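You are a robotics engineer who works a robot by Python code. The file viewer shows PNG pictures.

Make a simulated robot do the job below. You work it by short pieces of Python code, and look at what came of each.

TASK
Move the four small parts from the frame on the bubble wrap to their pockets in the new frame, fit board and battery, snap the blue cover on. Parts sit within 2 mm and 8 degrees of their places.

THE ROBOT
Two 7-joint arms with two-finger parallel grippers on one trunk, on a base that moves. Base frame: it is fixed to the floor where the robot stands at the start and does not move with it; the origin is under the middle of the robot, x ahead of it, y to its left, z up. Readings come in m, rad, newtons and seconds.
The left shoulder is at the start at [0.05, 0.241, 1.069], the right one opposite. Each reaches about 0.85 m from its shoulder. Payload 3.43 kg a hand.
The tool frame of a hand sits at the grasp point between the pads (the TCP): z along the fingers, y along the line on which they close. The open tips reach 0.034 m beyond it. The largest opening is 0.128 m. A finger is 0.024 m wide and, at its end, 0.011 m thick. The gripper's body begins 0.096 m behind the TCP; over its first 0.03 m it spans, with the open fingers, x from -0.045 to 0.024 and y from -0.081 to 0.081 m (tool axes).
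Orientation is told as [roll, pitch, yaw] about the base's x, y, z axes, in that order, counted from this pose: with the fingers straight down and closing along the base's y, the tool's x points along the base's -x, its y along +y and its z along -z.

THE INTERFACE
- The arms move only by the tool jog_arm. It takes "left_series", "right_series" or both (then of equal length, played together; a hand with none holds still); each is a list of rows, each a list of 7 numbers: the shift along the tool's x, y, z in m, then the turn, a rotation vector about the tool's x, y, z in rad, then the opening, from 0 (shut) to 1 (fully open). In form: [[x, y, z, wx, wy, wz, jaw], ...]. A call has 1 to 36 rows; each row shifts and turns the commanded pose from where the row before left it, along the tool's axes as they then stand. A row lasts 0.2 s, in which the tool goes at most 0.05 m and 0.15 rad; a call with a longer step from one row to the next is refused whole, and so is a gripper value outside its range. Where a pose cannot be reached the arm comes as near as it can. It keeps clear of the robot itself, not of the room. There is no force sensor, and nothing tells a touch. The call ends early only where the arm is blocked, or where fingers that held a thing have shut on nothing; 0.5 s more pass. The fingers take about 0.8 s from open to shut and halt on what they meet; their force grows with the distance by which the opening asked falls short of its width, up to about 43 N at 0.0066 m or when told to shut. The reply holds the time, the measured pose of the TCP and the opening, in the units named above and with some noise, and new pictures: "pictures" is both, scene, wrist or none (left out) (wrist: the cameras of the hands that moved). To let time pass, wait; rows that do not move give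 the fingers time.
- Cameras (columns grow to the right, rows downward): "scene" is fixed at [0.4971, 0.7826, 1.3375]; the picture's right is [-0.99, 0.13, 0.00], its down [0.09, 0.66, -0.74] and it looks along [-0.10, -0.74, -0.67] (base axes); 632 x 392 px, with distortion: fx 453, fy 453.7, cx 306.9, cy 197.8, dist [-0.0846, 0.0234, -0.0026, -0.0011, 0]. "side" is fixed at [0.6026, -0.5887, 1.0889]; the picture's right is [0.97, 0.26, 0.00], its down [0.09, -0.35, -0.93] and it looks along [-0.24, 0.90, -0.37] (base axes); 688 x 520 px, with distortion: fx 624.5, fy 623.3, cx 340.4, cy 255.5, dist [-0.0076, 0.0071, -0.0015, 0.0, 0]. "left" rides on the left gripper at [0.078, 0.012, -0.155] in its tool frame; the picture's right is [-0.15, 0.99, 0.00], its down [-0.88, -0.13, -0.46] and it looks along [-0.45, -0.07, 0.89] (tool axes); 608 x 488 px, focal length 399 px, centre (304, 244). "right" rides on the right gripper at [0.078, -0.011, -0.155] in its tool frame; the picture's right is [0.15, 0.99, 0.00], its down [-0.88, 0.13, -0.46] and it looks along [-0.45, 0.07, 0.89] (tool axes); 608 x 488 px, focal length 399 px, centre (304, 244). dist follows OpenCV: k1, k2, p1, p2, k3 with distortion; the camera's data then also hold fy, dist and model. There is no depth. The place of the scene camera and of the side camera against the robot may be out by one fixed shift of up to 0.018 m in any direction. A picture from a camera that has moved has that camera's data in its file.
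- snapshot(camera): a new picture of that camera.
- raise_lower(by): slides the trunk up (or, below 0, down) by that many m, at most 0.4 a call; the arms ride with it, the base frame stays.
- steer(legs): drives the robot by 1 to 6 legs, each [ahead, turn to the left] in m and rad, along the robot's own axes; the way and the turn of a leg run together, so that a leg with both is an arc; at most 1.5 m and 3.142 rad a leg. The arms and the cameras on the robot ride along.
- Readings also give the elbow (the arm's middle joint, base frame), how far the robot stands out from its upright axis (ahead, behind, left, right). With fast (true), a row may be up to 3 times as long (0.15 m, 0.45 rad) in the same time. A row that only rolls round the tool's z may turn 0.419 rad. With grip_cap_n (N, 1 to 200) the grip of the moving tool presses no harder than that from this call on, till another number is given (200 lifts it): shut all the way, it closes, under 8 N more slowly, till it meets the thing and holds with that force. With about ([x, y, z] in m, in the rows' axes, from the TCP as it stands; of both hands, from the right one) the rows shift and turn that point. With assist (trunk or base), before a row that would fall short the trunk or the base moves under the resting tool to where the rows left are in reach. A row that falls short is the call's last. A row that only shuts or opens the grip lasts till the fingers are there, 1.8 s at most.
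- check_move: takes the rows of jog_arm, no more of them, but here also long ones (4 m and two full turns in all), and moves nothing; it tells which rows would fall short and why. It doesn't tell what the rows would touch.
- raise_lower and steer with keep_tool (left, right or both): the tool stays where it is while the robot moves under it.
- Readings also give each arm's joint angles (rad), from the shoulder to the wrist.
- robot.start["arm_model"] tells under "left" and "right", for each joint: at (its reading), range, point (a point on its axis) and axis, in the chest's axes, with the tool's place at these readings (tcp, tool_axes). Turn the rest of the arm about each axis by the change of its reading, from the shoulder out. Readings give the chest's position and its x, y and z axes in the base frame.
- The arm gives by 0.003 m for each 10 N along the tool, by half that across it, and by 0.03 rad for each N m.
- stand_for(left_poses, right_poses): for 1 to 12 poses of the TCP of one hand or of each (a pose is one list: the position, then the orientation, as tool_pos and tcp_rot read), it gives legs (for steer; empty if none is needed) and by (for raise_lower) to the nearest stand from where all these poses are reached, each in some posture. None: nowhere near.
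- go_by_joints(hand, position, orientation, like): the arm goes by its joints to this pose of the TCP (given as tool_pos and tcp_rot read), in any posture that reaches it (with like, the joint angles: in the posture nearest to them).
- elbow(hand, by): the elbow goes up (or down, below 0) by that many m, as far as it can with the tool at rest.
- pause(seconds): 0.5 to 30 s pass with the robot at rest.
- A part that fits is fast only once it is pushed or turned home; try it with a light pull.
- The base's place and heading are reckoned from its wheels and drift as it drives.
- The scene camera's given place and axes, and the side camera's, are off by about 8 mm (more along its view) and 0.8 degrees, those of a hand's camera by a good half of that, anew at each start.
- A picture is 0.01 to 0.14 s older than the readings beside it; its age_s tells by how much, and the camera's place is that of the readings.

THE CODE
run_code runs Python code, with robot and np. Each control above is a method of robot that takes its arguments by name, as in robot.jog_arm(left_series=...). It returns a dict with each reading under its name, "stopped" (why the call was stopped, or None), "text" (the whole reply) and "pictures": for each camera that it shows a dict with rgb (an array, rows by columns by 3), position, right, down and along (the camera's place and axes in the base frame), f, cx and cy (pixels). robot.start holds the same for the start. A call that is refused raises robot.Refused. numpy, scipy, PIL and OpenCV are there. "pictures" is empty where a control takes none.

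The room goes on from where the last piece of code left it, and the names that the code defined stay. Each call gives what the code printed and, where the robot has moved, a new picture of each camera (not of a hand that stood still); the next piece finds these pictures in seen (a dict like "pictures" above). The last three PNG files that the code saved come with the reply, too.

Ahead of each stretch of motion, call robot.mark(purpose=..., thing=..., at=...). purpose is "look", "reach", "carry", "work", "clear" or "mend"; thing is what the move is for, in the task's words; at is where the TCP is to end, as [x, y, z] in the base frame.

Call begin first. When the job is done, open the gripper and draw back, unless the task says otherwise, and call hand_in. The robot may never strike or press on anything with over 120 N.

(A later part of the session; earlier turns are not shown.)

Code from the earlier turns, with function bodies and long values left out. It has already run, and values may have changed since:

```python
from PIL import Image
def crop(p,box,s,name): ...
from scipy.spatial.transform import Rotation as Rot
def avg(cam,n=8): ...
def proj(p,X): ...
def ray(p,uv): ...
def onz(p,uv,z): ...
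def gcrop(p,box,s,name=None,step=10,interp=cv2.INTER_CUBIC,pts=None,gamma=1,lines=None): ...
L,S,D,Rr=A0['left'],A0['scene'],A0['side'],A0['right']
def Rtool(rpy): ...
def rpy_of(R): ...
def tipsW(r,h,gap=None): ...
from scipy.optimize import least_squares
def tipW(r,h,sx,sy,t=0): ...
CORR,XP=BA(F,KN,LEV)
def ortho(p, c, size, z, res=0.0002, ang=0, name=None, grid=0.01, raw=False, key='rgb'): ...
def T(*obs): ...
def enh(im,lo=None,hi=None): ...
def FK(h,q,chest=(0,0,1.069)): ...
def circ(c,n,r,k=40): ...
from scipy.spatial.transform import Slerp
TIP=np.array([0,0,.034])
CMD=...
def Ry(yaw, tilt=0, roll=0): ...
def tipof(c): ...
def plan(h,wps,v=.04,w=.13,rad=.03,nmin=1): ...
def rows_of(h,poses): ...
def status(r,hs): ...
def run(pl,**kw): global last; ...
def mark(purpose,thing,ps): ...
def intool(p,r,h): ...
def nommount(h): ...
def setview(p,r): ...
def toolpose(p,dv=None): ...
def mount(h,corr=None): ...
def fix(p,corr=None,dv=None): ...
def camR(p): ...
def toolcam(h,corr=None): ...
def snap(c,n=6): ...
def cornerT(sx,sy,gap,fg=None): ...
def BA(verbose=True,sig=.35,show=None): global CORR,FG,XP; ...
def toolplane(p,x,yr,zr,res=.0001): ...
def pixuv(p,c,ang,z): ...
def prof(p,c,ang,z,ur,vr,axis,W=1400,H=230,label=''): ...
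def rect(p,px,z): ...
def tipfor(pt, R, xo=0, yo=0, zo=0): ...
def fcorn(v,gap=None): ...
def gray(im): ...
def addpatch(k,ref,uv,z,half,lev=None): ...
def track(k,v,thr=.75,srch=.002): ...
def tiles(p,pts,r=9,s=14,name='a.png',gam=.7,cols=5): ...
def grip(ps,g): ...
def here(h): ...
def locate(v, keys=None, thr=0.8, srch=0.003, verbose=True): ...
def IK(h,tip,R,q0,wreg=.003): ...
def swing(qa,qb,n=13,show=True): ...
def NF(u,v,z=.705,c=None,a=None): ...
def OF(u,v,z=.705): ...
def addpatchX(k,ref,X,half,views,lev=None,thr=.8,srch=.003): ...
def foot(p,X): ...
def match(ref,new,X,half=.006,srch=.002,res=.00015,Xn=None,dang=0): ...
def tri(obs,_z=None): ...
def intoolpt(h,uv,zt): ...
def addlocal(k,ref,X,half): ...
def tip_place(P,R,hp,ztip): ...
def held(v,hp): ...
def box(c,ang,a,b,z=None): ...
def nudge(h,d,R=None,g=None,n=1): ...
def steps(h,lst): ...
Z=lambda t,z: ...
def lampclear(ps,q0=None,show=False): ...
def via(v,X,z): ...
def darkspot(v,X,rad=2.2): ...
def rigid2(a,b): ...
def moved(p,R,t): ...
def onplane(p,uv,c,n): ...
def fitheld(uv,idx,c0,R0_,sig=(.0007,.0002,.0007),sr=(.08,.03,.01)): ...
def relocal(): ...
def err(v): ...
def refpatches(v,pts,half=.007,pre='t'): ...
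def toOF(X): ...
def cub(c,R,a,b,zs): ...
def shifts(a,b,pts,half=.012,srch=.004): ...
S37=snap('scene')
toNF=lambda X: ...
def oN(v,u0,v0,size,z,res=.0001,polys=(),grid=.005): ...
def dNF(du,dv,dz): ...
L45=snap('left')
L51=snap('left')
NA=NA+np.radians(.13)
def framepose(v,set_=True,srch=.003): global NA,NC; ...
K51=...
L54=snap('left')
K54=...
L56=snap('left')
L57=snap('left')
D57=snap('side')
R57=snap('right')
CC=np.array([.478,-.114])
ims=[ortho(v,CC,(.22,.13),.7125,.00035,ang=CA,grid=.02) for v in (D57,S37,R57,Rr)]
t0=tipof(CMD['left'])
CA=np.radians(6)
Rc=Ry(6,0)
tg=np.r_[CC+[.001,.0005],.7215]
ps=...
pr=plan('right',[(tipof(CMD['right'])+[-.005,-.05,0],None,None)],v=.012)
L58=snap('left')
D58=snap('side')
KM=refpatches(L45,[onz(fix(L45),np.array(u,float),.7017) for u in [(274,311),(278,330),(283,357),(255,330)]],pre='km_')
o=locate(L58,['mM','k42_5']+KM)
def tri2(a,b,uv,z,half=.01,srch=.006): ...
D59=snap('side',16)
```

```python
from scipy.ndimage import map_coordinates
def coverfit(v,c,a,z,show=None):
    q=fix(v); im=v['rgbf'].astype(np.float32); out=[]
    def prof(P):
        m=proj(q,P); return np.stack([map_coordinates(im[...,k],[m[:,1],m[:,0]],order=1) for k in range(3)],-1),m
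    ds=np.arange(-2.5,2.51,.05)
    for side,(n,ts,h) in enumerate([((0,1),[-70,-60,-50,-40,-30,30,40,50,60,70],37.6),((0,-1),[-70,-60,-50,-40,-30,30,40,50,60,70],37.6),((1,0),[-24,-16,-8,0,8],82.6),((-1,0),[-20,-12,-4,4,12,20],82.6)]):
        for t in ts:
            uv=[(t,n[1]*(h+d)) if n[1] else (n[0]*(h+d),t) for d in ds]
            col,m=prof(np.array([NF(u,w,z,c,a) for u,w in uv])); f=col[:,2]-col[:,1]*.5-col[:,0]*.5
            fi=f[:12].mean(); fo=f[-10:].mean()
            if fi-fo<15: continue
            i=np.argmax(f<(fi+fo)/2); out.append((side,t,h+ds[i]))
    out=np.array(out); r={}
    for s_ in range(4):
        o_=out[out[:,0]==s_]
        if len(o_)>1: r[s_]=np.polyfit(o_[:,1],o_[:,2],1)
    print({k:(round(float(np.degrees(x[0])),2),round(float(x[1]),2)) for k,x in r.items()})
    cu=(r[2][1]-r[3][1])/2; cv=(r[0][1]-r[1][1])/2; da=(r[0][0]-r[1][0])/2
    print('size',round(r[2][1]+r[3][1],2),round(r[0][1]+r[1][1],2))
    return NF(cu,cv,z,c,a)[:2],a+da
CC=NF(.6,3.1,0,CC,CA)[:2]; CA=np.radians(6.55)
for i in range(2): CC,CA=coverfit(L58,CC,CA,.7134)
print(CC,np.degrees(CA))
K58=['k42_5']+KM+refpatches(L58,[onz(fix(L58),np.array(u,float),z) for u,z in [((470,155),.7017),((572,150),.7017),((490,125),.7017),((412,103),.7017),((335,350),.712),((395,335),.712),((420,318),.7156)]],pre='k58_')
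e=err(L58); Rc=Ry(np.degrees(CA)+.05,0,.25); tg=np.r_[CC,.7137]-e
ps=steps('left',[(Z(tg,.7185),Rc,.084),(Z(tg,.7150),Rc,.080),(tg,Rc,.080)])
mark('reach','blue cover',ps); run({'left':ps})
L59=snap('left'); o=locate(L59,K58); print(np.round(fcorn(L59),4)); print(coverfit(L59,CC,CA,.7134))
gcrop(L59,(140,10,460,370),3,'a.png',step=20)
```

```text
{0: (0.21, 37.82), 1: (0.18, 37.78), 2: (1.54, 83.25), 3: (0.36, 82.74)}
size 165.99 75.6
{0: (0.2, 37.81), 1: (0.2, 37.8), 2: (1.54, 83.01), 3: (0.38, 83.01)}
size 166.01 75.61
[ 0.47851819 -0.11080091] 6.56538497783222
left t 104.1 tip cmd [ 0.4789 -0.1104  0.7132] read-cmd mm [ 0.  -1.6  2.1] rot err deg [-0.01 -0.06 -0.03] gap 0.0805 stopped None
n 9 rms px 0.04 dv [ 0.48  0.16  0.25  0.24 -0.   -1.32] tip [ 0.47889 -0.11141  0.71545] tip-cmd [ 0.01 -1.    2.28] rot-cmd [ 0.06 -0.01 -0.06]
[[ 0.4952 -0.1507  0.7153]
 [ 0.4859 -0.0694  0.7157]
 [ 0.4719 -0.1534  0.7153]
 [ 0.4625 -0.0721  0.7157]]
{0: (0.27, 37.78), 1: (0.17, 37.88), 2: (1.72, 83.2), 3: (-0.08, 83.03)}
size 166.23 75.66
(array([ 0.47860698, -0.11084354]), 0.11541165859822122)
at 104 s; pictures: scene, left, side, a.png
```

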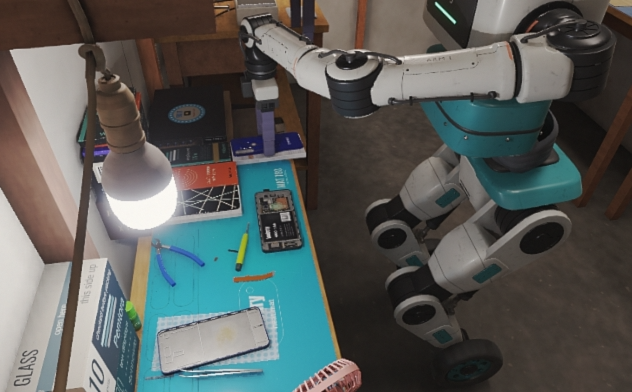

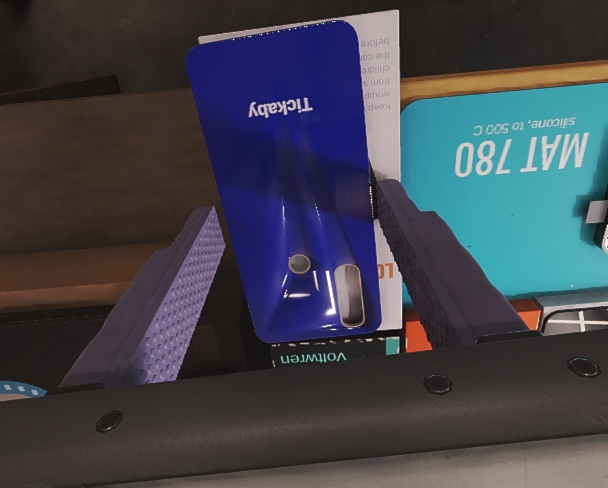

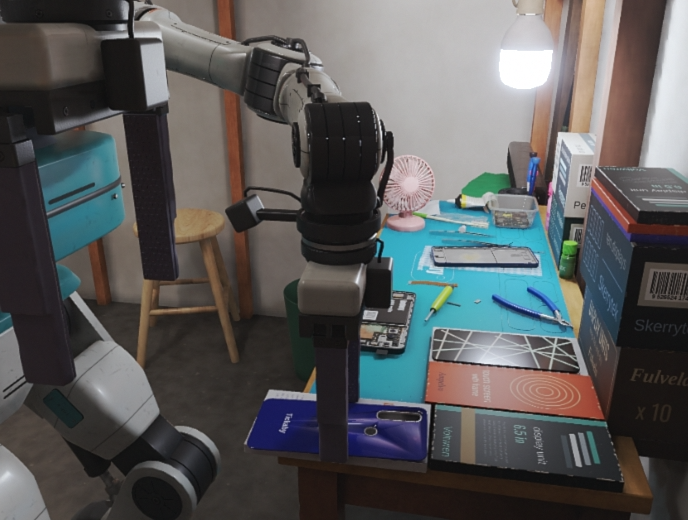

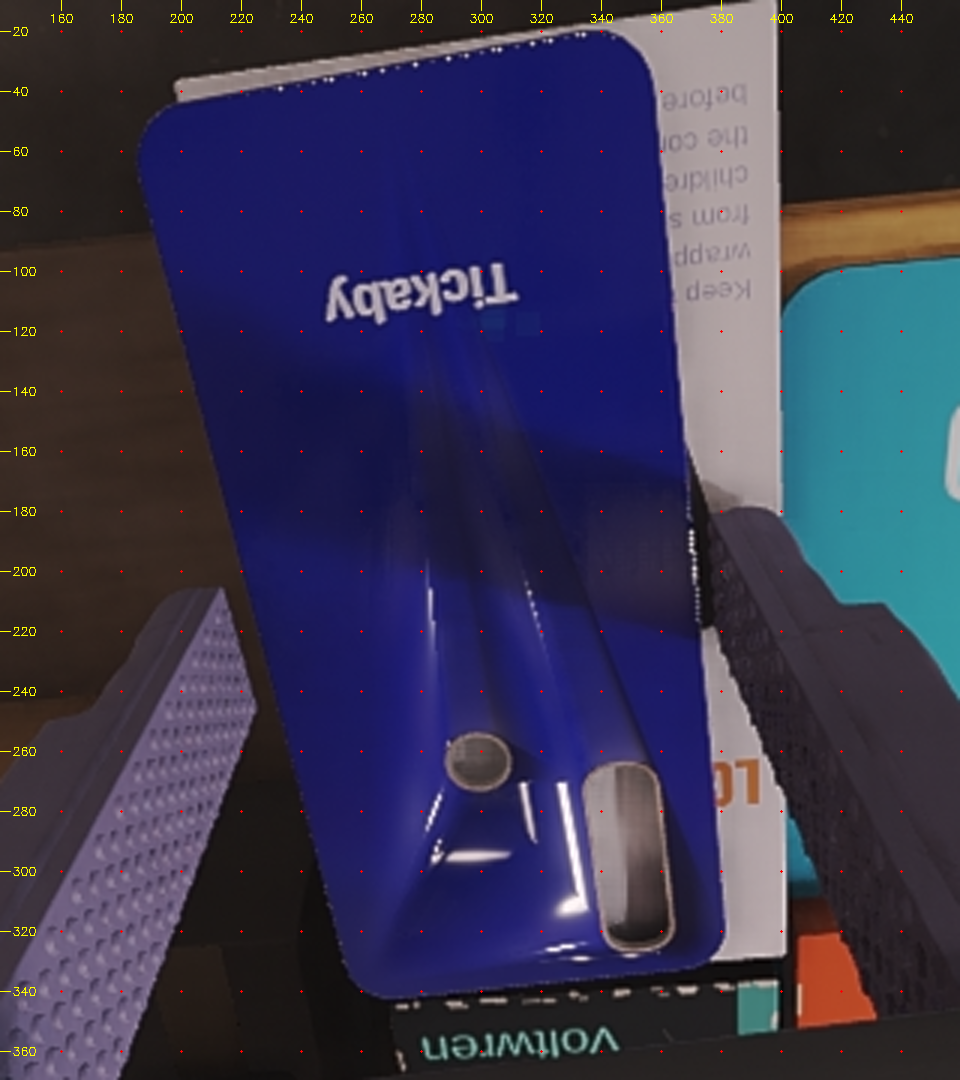

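```python
ps=nudge('left',(-.2,.4,-1.9),n=2)
mark('reach','blue cover',ps); run({'left':ps})
L60=snap('left'); o=locate(L60,K58); print(np.round(fcorn(L60),4)); print(coverfit(L60,CC,CA,.7134))
gcrop(L60,(340,150,430,250),8,'a.png',step=20,gamma=.7)
```

```text
left t 104.7 tip cmd [ 0.4787 -0.11    0.7113] read-cmd mm [-1.2 -1.   1.9] rot err deg [-0.01 -0.06 -0.03] gap 0.0805 stopped None
n 9 rms px 0.04 dv [ 0.94 -0.36 -0.03 -0.17 -0.1  -0.86] tip [ 0.47884 -0.11146  0.7132 ] tip-cmd [ 0.16 -1.44  1.93] rot-cmd [ 0.06 -0.08 -0.06]
[[ 0.4952 -0.1508  0.713 ]
 [ 0.4858 -0.0695  0.7135]
 [ 0.4718 -0.1534  0.713 ]
 [ 0.4625 -0.0722  0.7134]]
{0: (0.26, 37.78), 1: (0.2, 37.84), 2: (1.79, 83.14), 3: (0.16, 83.08)}
size 166.22 75.62
(array([ 0.47855005, -0.11082996]), 0.11518943637599902)
at 105 s; pictures: scene, side, a.png
```

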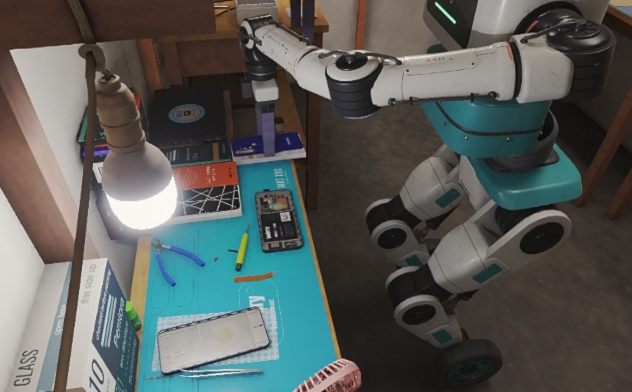

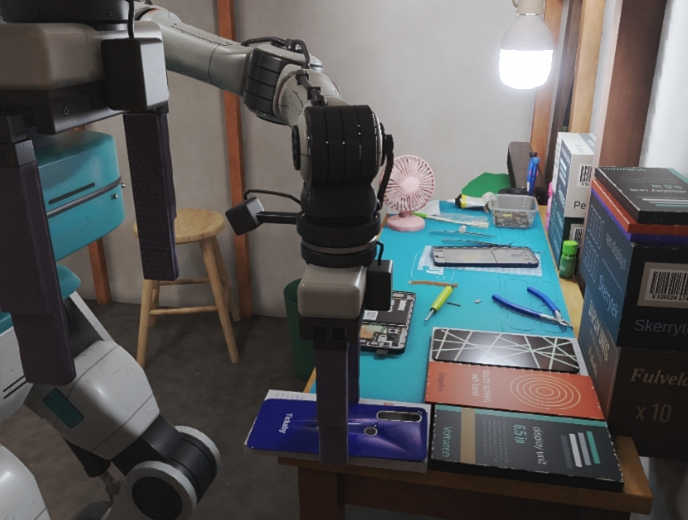

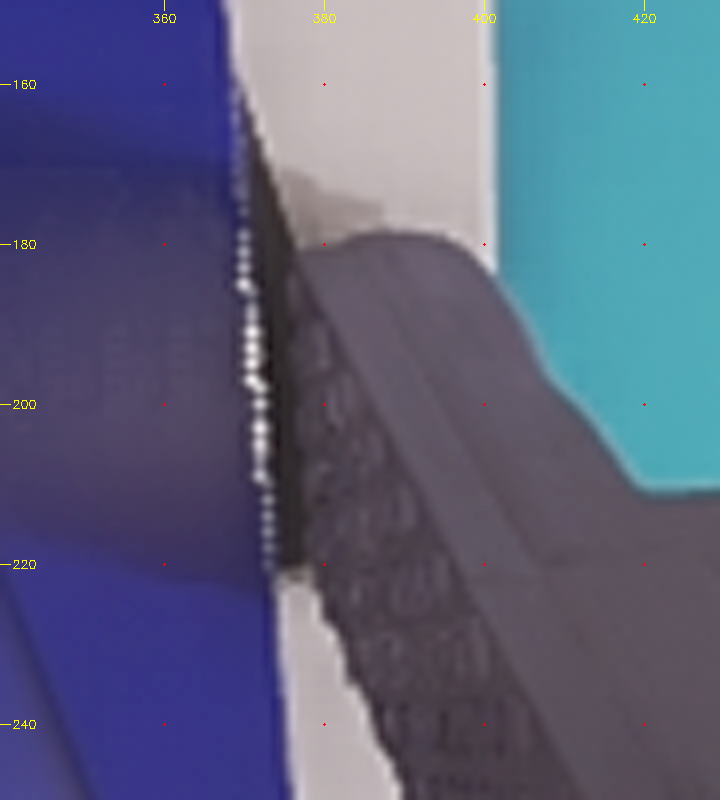

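```python
ps=grip(nudge('left',(0,.4,-.45),n=1),0)
mark('reach','blue cover',ps); run({'left':ps},grip_cap_n=7)
L61=snap('left'); D61=snap('side'); o=locate(L61,K58); print(np.round(fcorn(L61),4)); c61=coverfit(L61,CC,CA,.7134); print(c61)
shifts(L60,L61,[onz(fix(L60),np.array(u,float),z) for u,z in [((378,60),.7121),((385,275),.7121),((280,108),.7136)]],half=.008)
gcrop(L61,(140,10,460,370),3,'a.png',step=20)
gcrop(D61,(235,360,445,480),6,'b.png')
```

```text
left t 105.7 tip cmd [ 0.4787 -0.1096  0.7108] read-cmd mm [-0.1 -0.1  2.2] rot err deg [ 0.04 -0.05  0.03] gap 0.0726 stopped None
n 8 rms px 0.05 dv [-0.09  0.05 -0.36 -0.39  0.05 -0.86] tip [ 0.47878 -0.10975  0.71277] tip-cmd [ 0.1  -0.14  1.95] rot-cmd [ 0.06  0.01 -0.01]
[[ 0.4947 -0.1451  0.7126]
 [ 0.4862 -0.0717  0.713 ]
 [ 0.4713 -0.1478  0.7126]
 [ 0.4628 -0.0744  0.713 ]]
{0: (0.44, 39.03), 1: (0.09, 36.71), 2: (1.25, 83.99), 3: (0.17, 83.34)}
size 167.33 75.74
(array([ 0.47870559, -0.10961581]), 0.11768504538707197)
[nan nan] 0.0 | [-2.23  1.5 ] 0.49 | [-0.43  1.09] 0.98 |
at 106 s; pictures: scene, left, side, a.png, b.png
```

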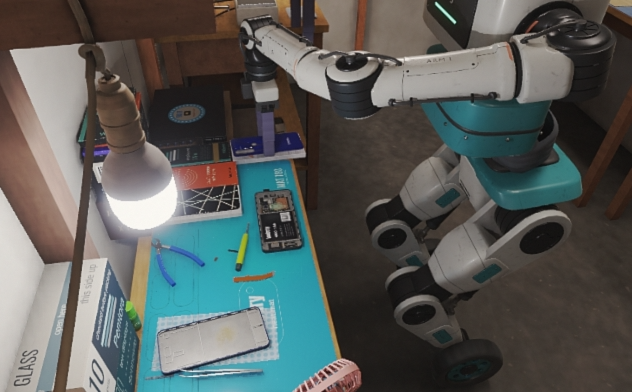

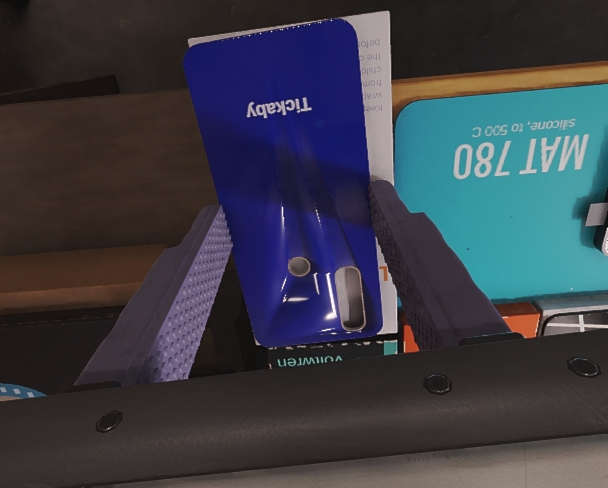

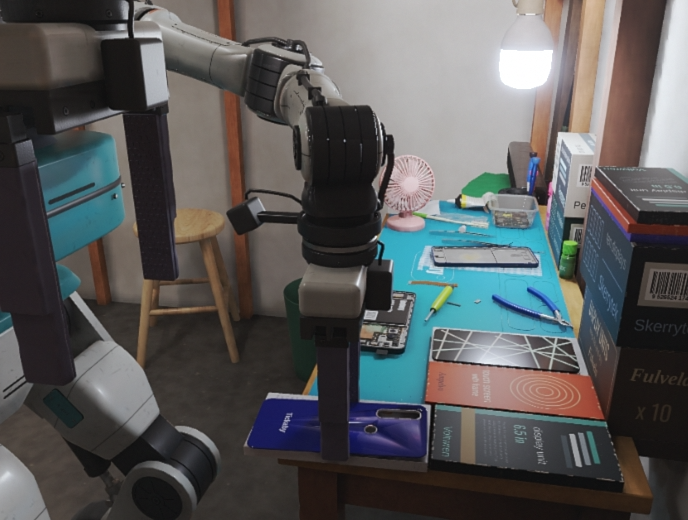

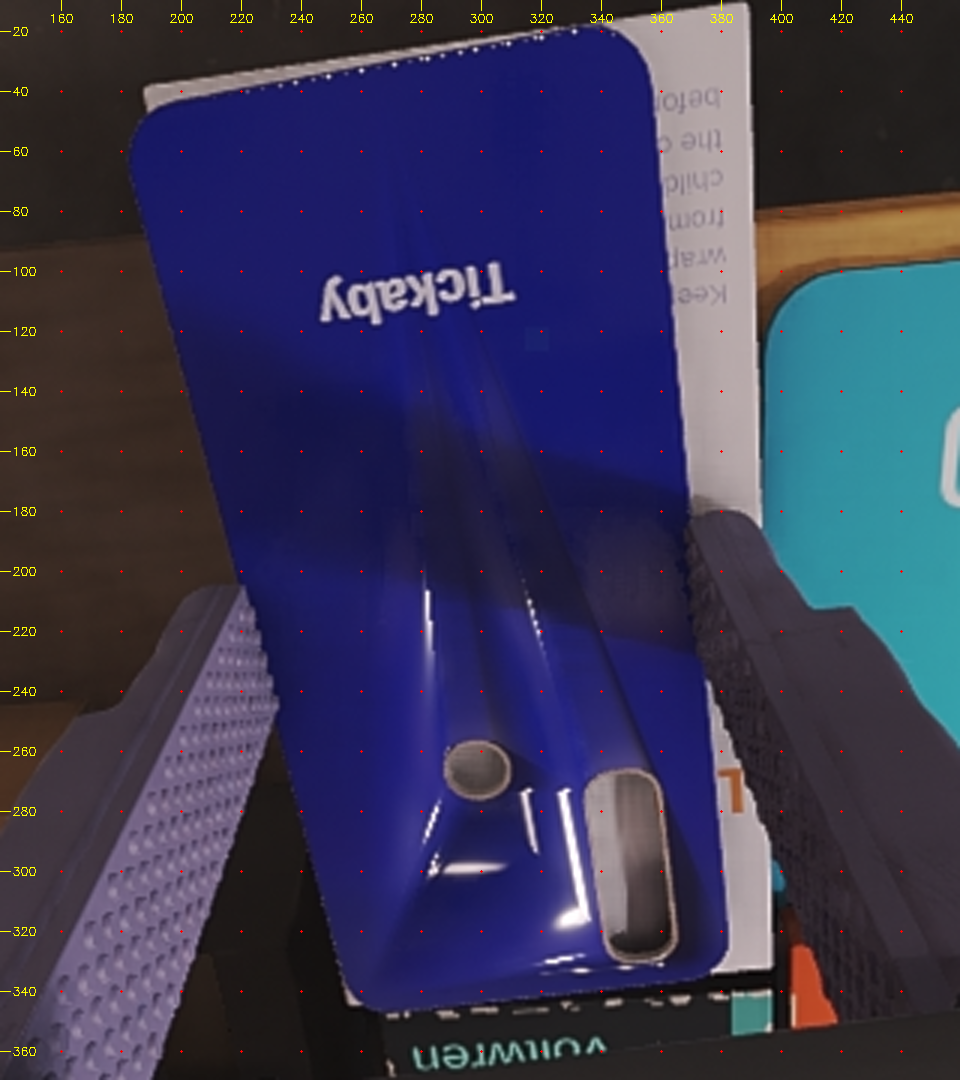

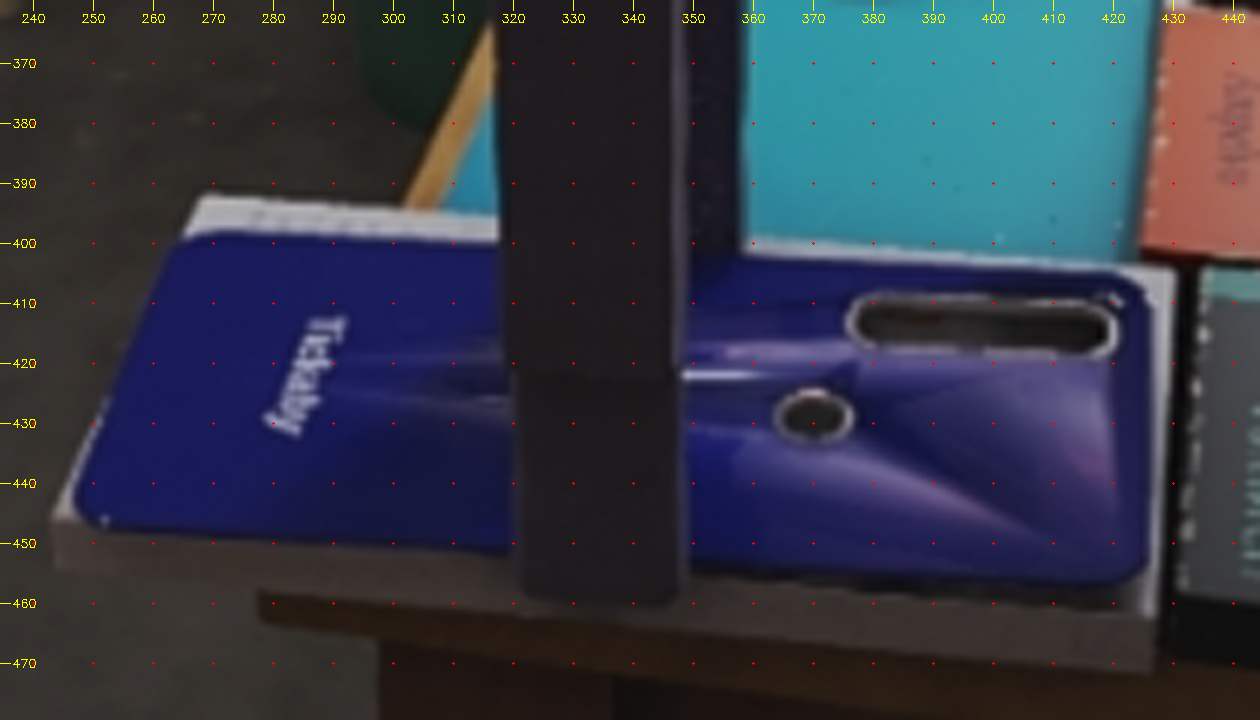

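```python
t0=tipof(CMD['left'])
ps=plan('left',[(t0+[0,0,.010],None,None),(t0+[0,.003,.02],None,None)],v=.011,rad=.006)
mark('carry','blue cover',ps); run({'left':ps})
L62=snap('left'); D62=snap('side',10); S62=snap('scene',10); o=locate(L62,K58)
gcrop(L62,(140,10,460,370),3,'a.png',step=20)
gcrop(D62,(235,360,445,480),6,'b.png')
```

```text
left t 106.8 tip cmd [ 0.4787 -0.1066  0.7308] read-cmd mm [-0.5  0.3  1.4] rot err deg [-0.06 -0.18  0.03] gap 0.0725 stopped None
n 8 rms px 0.04 dv [ 0.76 -0.31 -0.12 -0.24 -0.14 -1.2 ] tip [ 0.47906 -0.10689  0.73195] tip-cmd [ 0.38 -0.27  1.13] rot-cmd [-0.07 -0.13  0.  ]
at 107 s; pictures: scene, left, side, a.png, b.png
```

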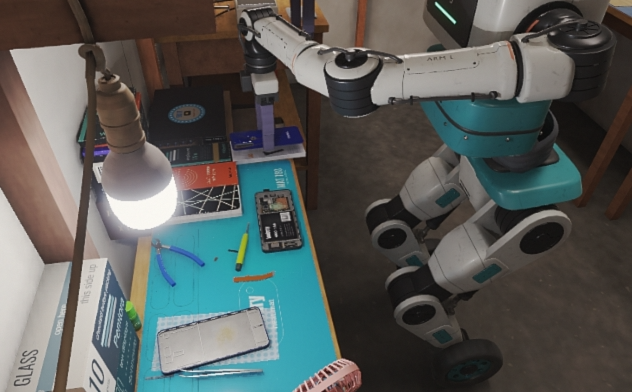

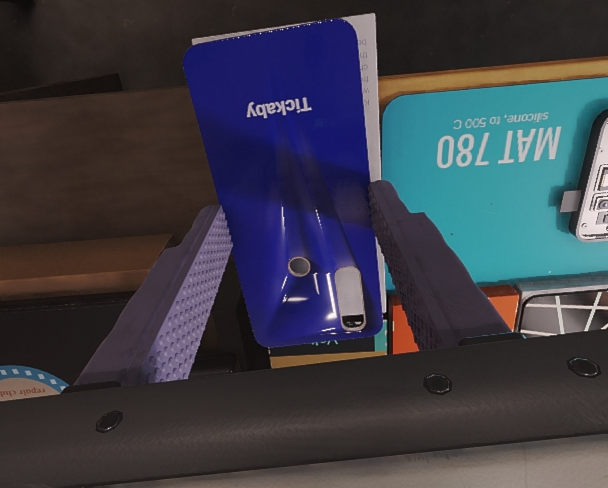

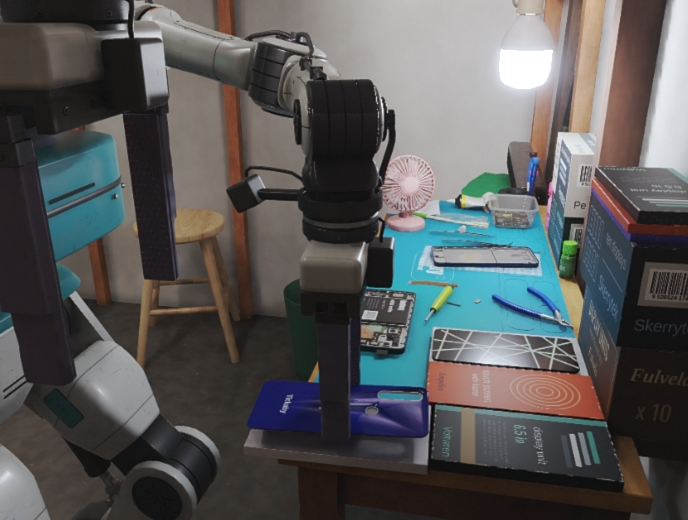

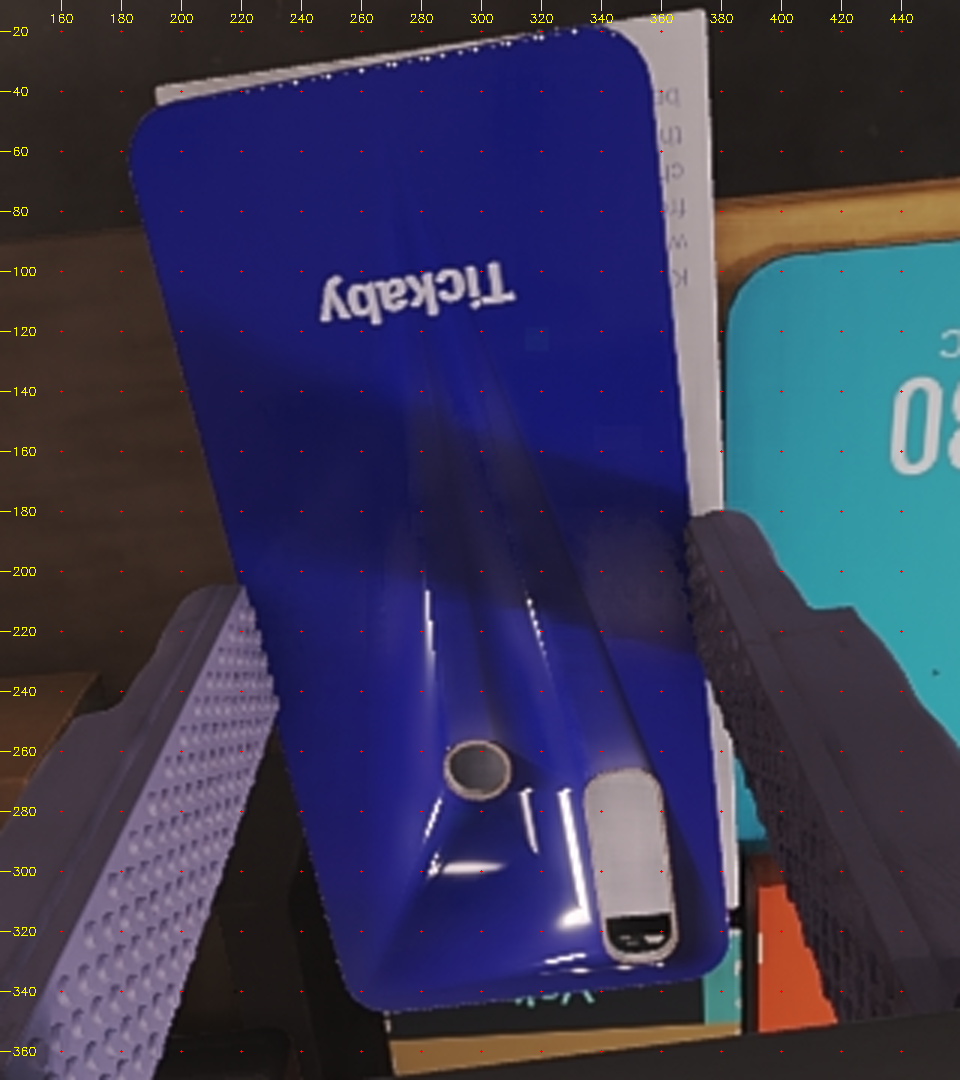

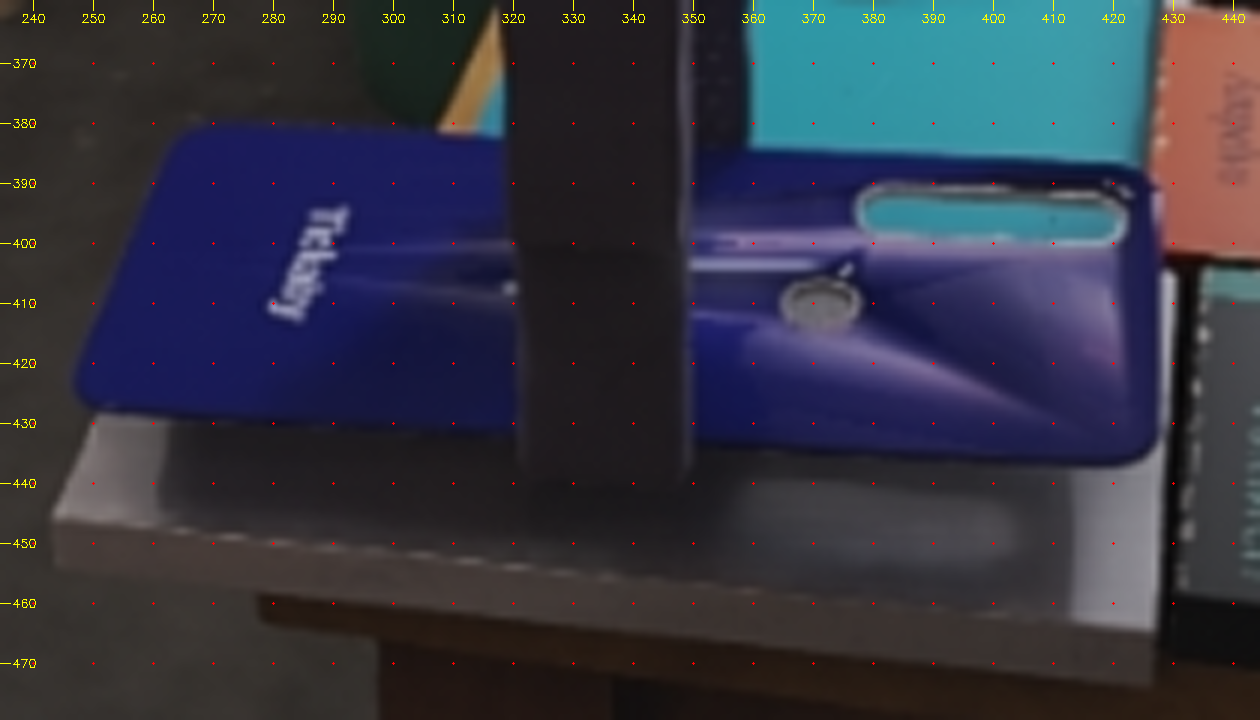

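```python
def cpts(x,side,t,d,cam):
    # x: pos(3), rotvec(3), L, W, thickness (mm)
    R=Rot.from_rotvec(x[3:6]).as_matrix(); n=np.array([(0,1,0),(0,-1,0),(1,0,0),(-1,0,0)][side],float); h=x[7]/2 if side<2 else x[6]/2
    tv=np.array([1.,0,0]) if side<2 else np.array([0,1.,0]); P=x[:3]+R@(n*h+tv*t)*1e-3
    if (cam-P)@(R@n)>0: P=P-R[:,2]*x[8]*1e-3
    return P+np.outer(np.atleast_1d(d),R@n)*1e-3,R@tv
def cedges(v,x,rng=3.5):
    q=fix(v); im=(v['rgbf'].astype(np.float32)/255)**1.6; out=[]
    for side in range(4):
        for t in (np.r_[np.arange(-70,-24,4),np.arange(30,72,4)] if side<2 else np.arange(-26,27,3)):
            P,tv=cpts(x,side,t,[0,1],q['position']); a,b=proj(q,P); tt=proj(q,P[0]+tv*1e-3)-a; tt/=np.linalg.norm(tt); nn=np.array([-tt[1],tt[0]]); nn*=np.sign(nn@(b-a))
            s=np.arange(-rng,rng+.01,.1); col=0
            for o_ in(-1,0,1):
                m=a+np.outer(s,nn)+o_*tt; col=col+np.stack([map_coordinates(im[...,k],[m[:,1],m[:,0]],order=1) for k in range(3)],-1)/3
            ci,co=col[:8].mean(0),col[-8:].mean(0)
            if ci[2]<2.2*max(ci[0],ci[1]) or np.linalg.norm(ci-co)<.05 or co[2]>2*max(co[0],co[1]): continue
            f=(col-co)@(ci-co)/((ci-co)@(ci-co))
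            if f.max()>1.25 or f.min()<-.25: continue
            i=np.argmax(f<.5); out.append((side,t,a+nn*(s[i]-.05),nn))
    return out
def cfit(views,x0,prior=(165.2,75.3,1.2),ps_=(5,5,.4),verbose=True):
    x=np.array(x0,float)
    for it in range(3):
        E=[(fix(v),cedges(v,x),w) for v,w in views]
        def f(x):
            r=[w*(proj(q,cpts(x,s,t,0,q['position'])[0][0])-m)@nn for q,es,w in E for s,t,m,nn in es]
            return np.r_[r,(x[6:]-prior)/np.array(ps_)]
        s=least_squares(f,x,x_scale=[1e-3]*3+[1e-2]*3+[1]*3,loss='soft_l1',f_scale=.4); x=s.x
    if verbose: print([np.bincount([e[0] for e in es],minlength=4).tolist() for _,es,_ in E],'rms',round(float(np.sqrt(np.mean(s.fun[:-3]**2))),2),'pos',np.round(x[:3],4),'zyx',np.round(Rot.from_rotvec(x[3:6]).as_euler('ZYX',degrees=True),2),'size',np.round(x[6:],2))
    return x
mk=lambda p,yaw,pit=0:np.r_[p,Rot.from_euler('ZYX',[yaw,pit,0],degrees=True).as_rotvec(),165.2,75.3,1.2]
x58=cfit([(L58,1),(D57,1),(S37,.5)],mk([.4781,-.1108,.7142],6.6,-.7))
x60=cfit([(L60,1),(D57,1),(S37,.5)],x58)
x62=cfit([(L62,1),(D62,1),(S62,.5)],mk([.4783,-.1068,.7342],6.7,-1.3))
for v,x in((L58,x58),(L60,x58),(L62,x62)): cfit([(v,1)],x,prior=x58[6:],ps_=(.01,.01,.01))
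print(tri2(L62,D62,(280,108),.7335,.014),T((L62,(298.8,266.3)),(D62,(371.2,410))))
```

```text
[[22, 23, 17, 15], [23, 23, 1, 12], [13, 23, 9, 16]] rms 0.4 pos [ 0.4778 -0.1111  0.714 ] zyx [ 6.6  -0.78  1.76] size [165.09  75.4    1.  ]
[[20, 23, 18, 15], [22, 23, 1, 12], [13, 23, 9, 15]] rms 0.46 pos [ 0.4778 -0.1111  0.714 ] zyx [ 6.58 -0.8   1.76] size [165.18  75.45   1.  ]
[[22, 23, 16, 7], [22, 23, 7, 18], [14, 18, 8, 18]] rms 0.38 pos [ 0.4774 -0.1069  0.7341] zyx [ 6.88 -1.61  1.14] size [164.86  75.3    1.07]
[[22, 23, 15, 15]] rms 0.36 pos [ 0.4778 -0.1111  0.714 ] zyx [ 6.58 -0.77  1.96] size [165.09  75.4    1.  ]
[[21, 23, 16, 15]] rms 0.59 pos [ 0.4777 -0.1111  0.7141] zyx [ 6.56 -0.79  1.77] size [165.09  75.4    1.  ]
[[22, 23, 15, 8]] rms 0.48 pos [ 0.4775 -0.1069  0.7339] zyx [ 6.89 -1.65  1.57] size [165.09  75.4    1.  ]
(array([ 0.4264, -0.1123,  0.7329]), 0.95, [array([-0.2, -0.3]), array([ 0.2, -0. ])]) (array([ 0.5076, -0.1074,  0.7348]), [array([-0.1, -0.2]), array([ 0.1, -0.1])])
at 107 s; pictures: none, as the robot has not moved
```

```python
tp,tR=toolpose(L62); RC=Rot.from_euler('ZYX',[6.88,-1.62,1.25],degrees=True).as_matrix()
hc=tR.T@(np.array([.47745,-.1069,.7340])-tp); HR=tR.T@RC; print(np.round(hc*1e3,2))
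Rn=Rot.from_euler('z',NA).as_matrix()@HR.T
tg=tip_place(NF(.25,-.05),Rn,hc,.7140)+[.0006,.0002,0]; t0=tipof(CMD['left'])
Rm=Slerp([0,1],Rot.from_matrix([CMD['left']['R'],Rn]))(.5).as_matrix()
ps=plan('left',[(Z((t0+tg)/2,.750),Rm,None),(Z(tg,.732),Rn,None),(Z(tg,.719),Rn,None)],v=.03,w=.125,rad=.012)+steps('left',[(tg,Rn)])
print(len(ps),robot.check_move(left_series=rows_of('left',ps))['text'])
mark('carry','blue cover',ps); run({'left':ps})
L63=snap('left',10); D63=snap('side',10); S63=snap('scene',10)
KF=list(dict.fromkeys([k for k in K54+K51 if not k.startswith('k54f')]))
o=locate(L63,KF)
for k,X,m in o: print(k,np.round(proj(fix(L63),X)-m,2),end='; ')
def cov_in_hand(v):
    tp,tR=toolpose(v); x=np.r_[tp+tR@hc,Rot.from_matrix(tR@HR).as_rotvec(),x58[6:]]; rep(x); return x
def rep(x): print('cover u,v,z',np.round(toNF(x[:3]),2),'yaw,pitch,roll',np.round(Rot.from_rotvec(x[3:6]).as_euler('ZYX',degrees=True)-[np.degrees(NA),0,0],2))
print(); x=cov_in_hand(L63); x63=cfit([(L63,1),(D63,1),(S63,1)],x,prior=x58[6:],ps_=(.3,.3,.1)); rep(x63)
print(np.round(toNF(fcorn(L63)),1))
gcrop(L63,(140,10,460,370),3,'a.png',step=20)
gcrop(D63,(335,275,435,365),10,'b.png')
gcrop(D63,(235,370,445,480),5,'c.png')
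```

```text
[ 1.6   0.18 31.95]
17 every row is in reach
left t 110.5 tip cmd [0.4717 0.1343 0.714 ] read-cmd mm [-0.1 -1.4 -1.9] rot err deg [-0.07  0.05  0.26] gap 0.0725 stopped None
n 11 rms px 0.16 dv [-0.35  0.47 -0.18  1.16 -0.19  0.27] tip [0.47155 0.13323 0.71258] tip-cmd [-0.18 -1.04 -1.42] rot-cmd [-0.01  0.05  0.26]
gl4 [ 0.07 -0.01]; gl5 [ 0.04 -0.06]; k51_0 [ 0.27 -0.07]; k54_1 [0.02 0.29]; k54_2 [-0.04  0.13]; k54_3 [ 0.02 -0.1 ]; k54_4 [-0.09  0.08]; gl0 [0.12 0.07]; gl6 [ 0.02 -0.05]; k51_1 [-0.25 -0.43]; k51_2 [-0.23  0.02]; 
cover u,v,z [  1.11   0.32 714.67] yaw,pitch,roll [ 0.26 -0.01 -0.05]
[[23, 23, 15, 18], [6, 23, 4, 18], [16, 23, 11, 18]] rms 0.6 pos [0.4717 0.1355 0.715 ] zyx [-86.87  -0.19   0.11] size [164.88  75.38   0.96]
cover u,v,z [  0.38   0.34 715.03] yaw,pitch,roll [ 0.3  -0.19  0.11]
[[ 14.4 -36.8 713. ]
 [ 14.4  37.  711.6]
 [ -9.1 -36.8 713.7]
 [ -9.1  37.  712.2]]
at 111 s; pictures: scene, left, side, a.png, b.png, c.png
```

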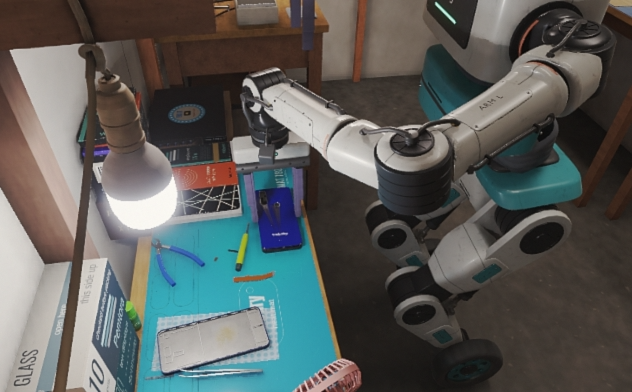

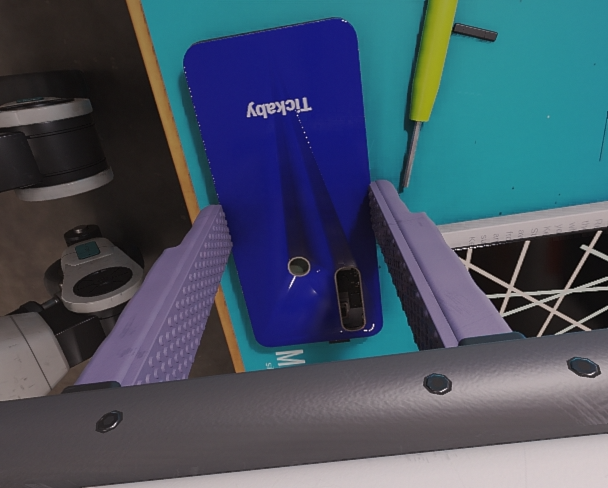

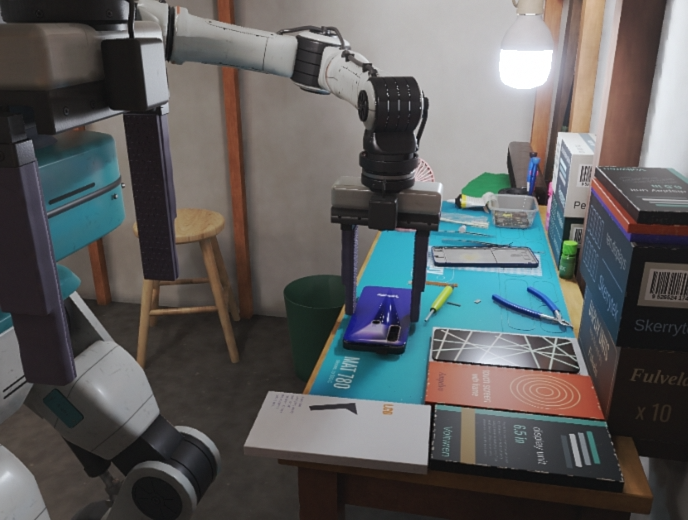

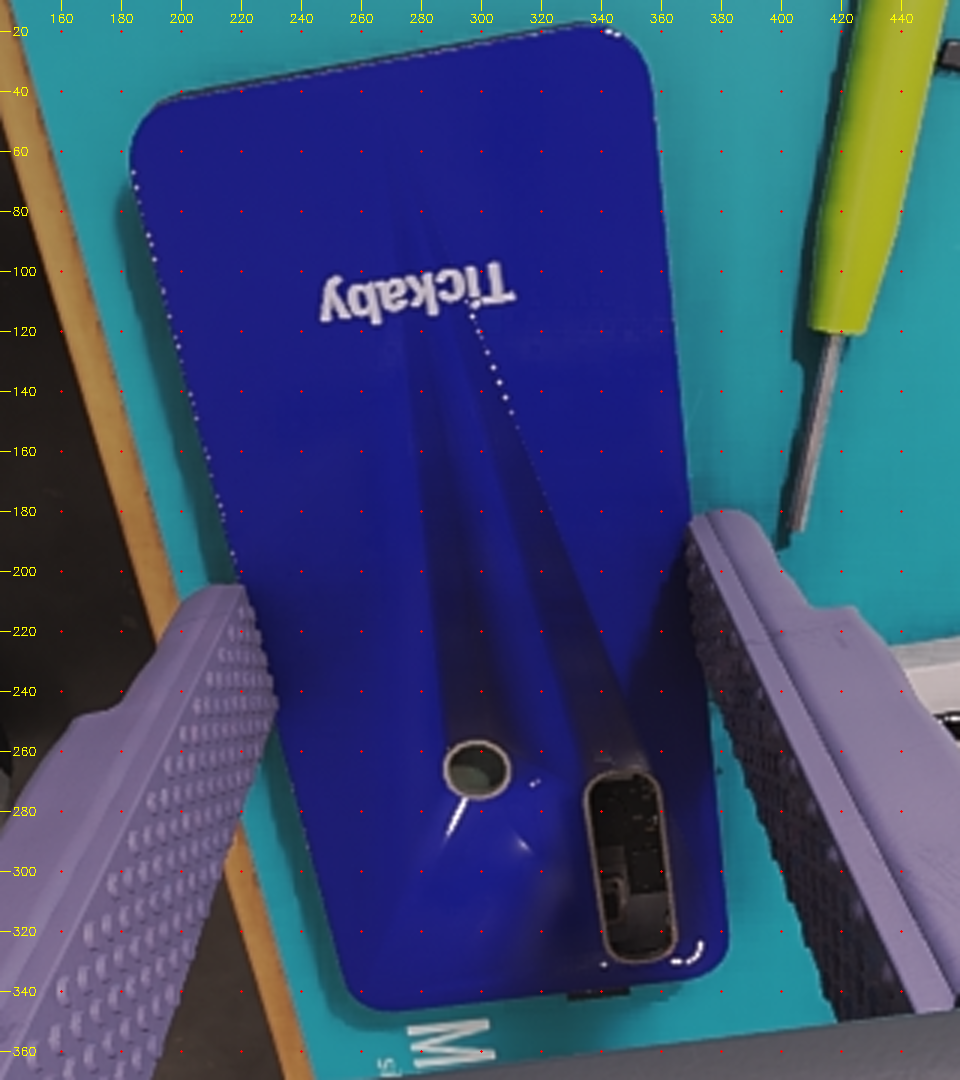

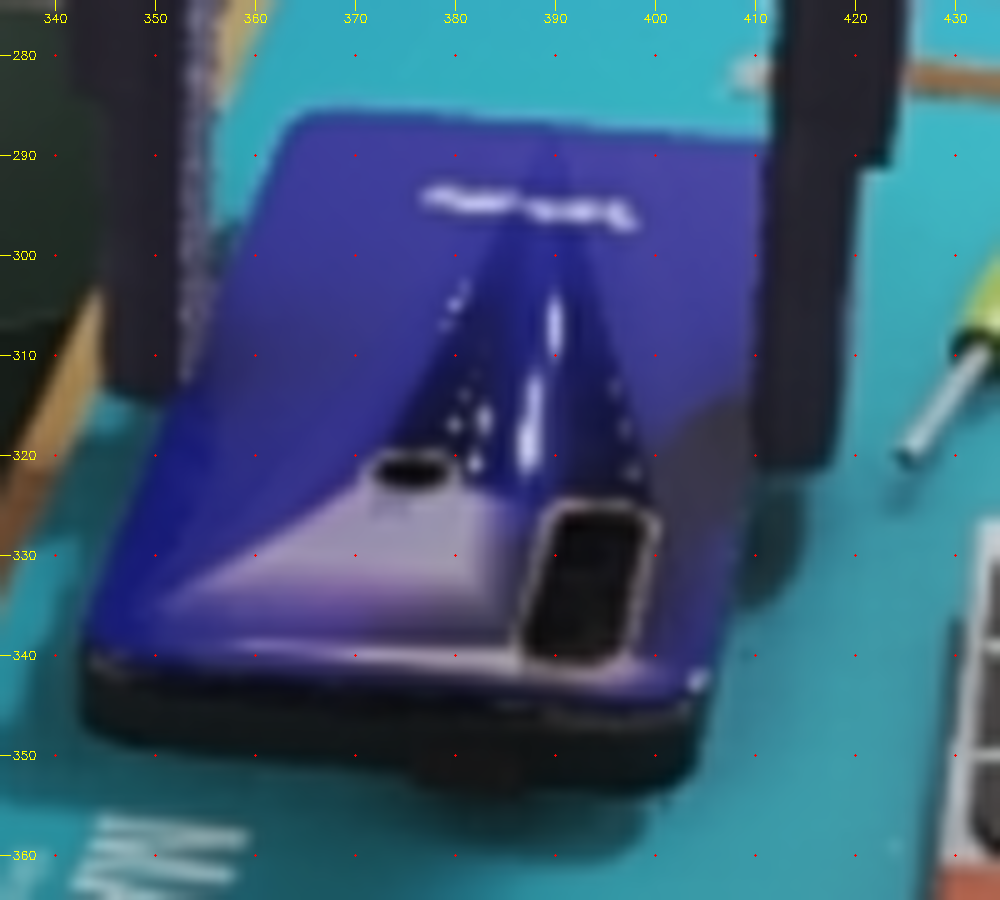

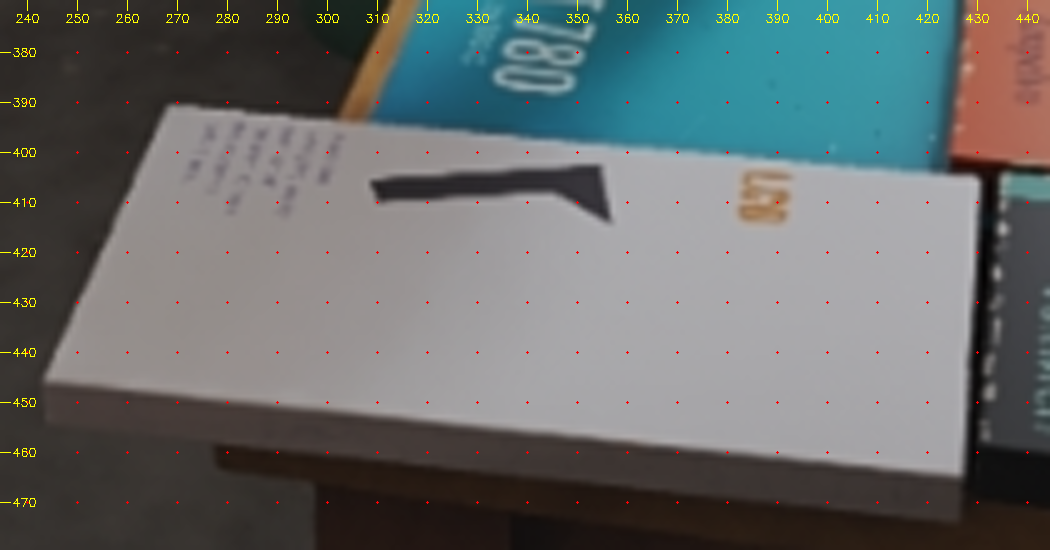

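```python
print('cam',np.round(toNF(fix(L63)['position']),1))
for v in (L63,D63,S63):
    q=fix(v); es=cedges(v,x63); print([np.round(np.median([(proj(q,cpts(x63,s,t,0,q['position'])[0][0])-m)@nn for s,t,m,nn in es if s==k] or [np.nan]),2) for k in range(4)])
q=fix(L63); es=cedges(L63,x63)
for z in(.7147,.7150):
    print(z,[np.round(np.polyfit([t for s,t,m,nn in es if s==k],[toNF(onz(q,m,z))[1 if k<2 else 0] for s,t,m,nn in es if s==k],1)*[57.3,1],2) for k in range(4)])
def fedge(v,z=.7085):
    q=fix(v); im=(v['rgbf'].astype(np.float32)/255)**1.6; res=[]
    for k,(n,ts,h) in enumerate([((0,1),range(-70,71,5),37.7),((0,-1),range(-70,71,5),37.7),((1,0),range(-28,29,3),82.6),((-1,0),range(-28,29,3),82.6)]):
        pts=[]
        for t in ts:
            ds=np.arange(-1,1.51,.05); m=proj(q,np.array([NF(t,n[1]*(h+d),z) if n[1] else NF(n[0]*(h+d),t,z) for d in ds])); col=np.stack([map_coordinates(im[...,c],[m[:,1],m[:,0]],order=1) for c in range(3)],-1); f=col[:,1]-col[:,0]
            if f[-5:].mean()>.08 and abs(f[:4].mean())<.035: pts.append((t,(h+ds[np.argmax(f>(f[-5:].mean()+0)/2)])*(n[0]+n[1])))
        pts=np.array(pts); res.append((len(pts),np.round(np.polyfit(pts[:,0],pts[:,1],1)*[57.3,1],2).tolist()) if len(pts)>3 else None)
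    print(res)
for v in(L51,L54,L56,L57): fedge(v)
Image.fromarray(np.hstack([oN(L63,-76,0,(.024,.084),.7148,.00008),oN(L63,-76,0,(.024,.084),.7085,.00008),oN(L51,-76,0,(.024,.084),.7085,.00008),oN(L56,-76,0,(.024,.084),.7085,.00008)])).save('a.png')
Image.fromarray(np.hstack([oN(L63,76,0,(.024,.084),.7148,.00008),oN(L51,76,0,(.024,.084),.7085,.00008),oN(L56,76,0,(.024,.084),.7085,.00008)])).save('b.png')
```

```text
cam [-70.8  18.4 902.5]
[0.05, 0.15, 0.1, -0.1]
[-0.85, -0.15, 0.5, 0.15]
[-0.05, -0.45, -0.05, 0.6]
0.7147 [array([ 0.35, 38.06]), array([  0.3 , -37.35]), array([ 0.27, 83.31]), array([  0.15, -82.05])]
0.715 [array([ 0.35, 38.03]), array([  0.3 , -37.27]), array([ 0.27, 83.06]), array([  0.15, -82.03])]
[(29, [0.02, 38.11]), None, (5, [-0.0, 83.15]), (19, [-0.05, -82.55])]
[(19, [0.0, 37.96]), (18, [0.06, -38.34]), None, (19, [0.01, -82.78])]
[(21, [0.01, 37.96]), (14, [0.08, -38.35]), None, (19, [-0.05, -82.73])]
[(12, [0.06, 38.01]), (13, [0.07, -38.32]), None, (19, [-0.05, -82.71])]
at 111 s; pictures: a.png, b.png
```

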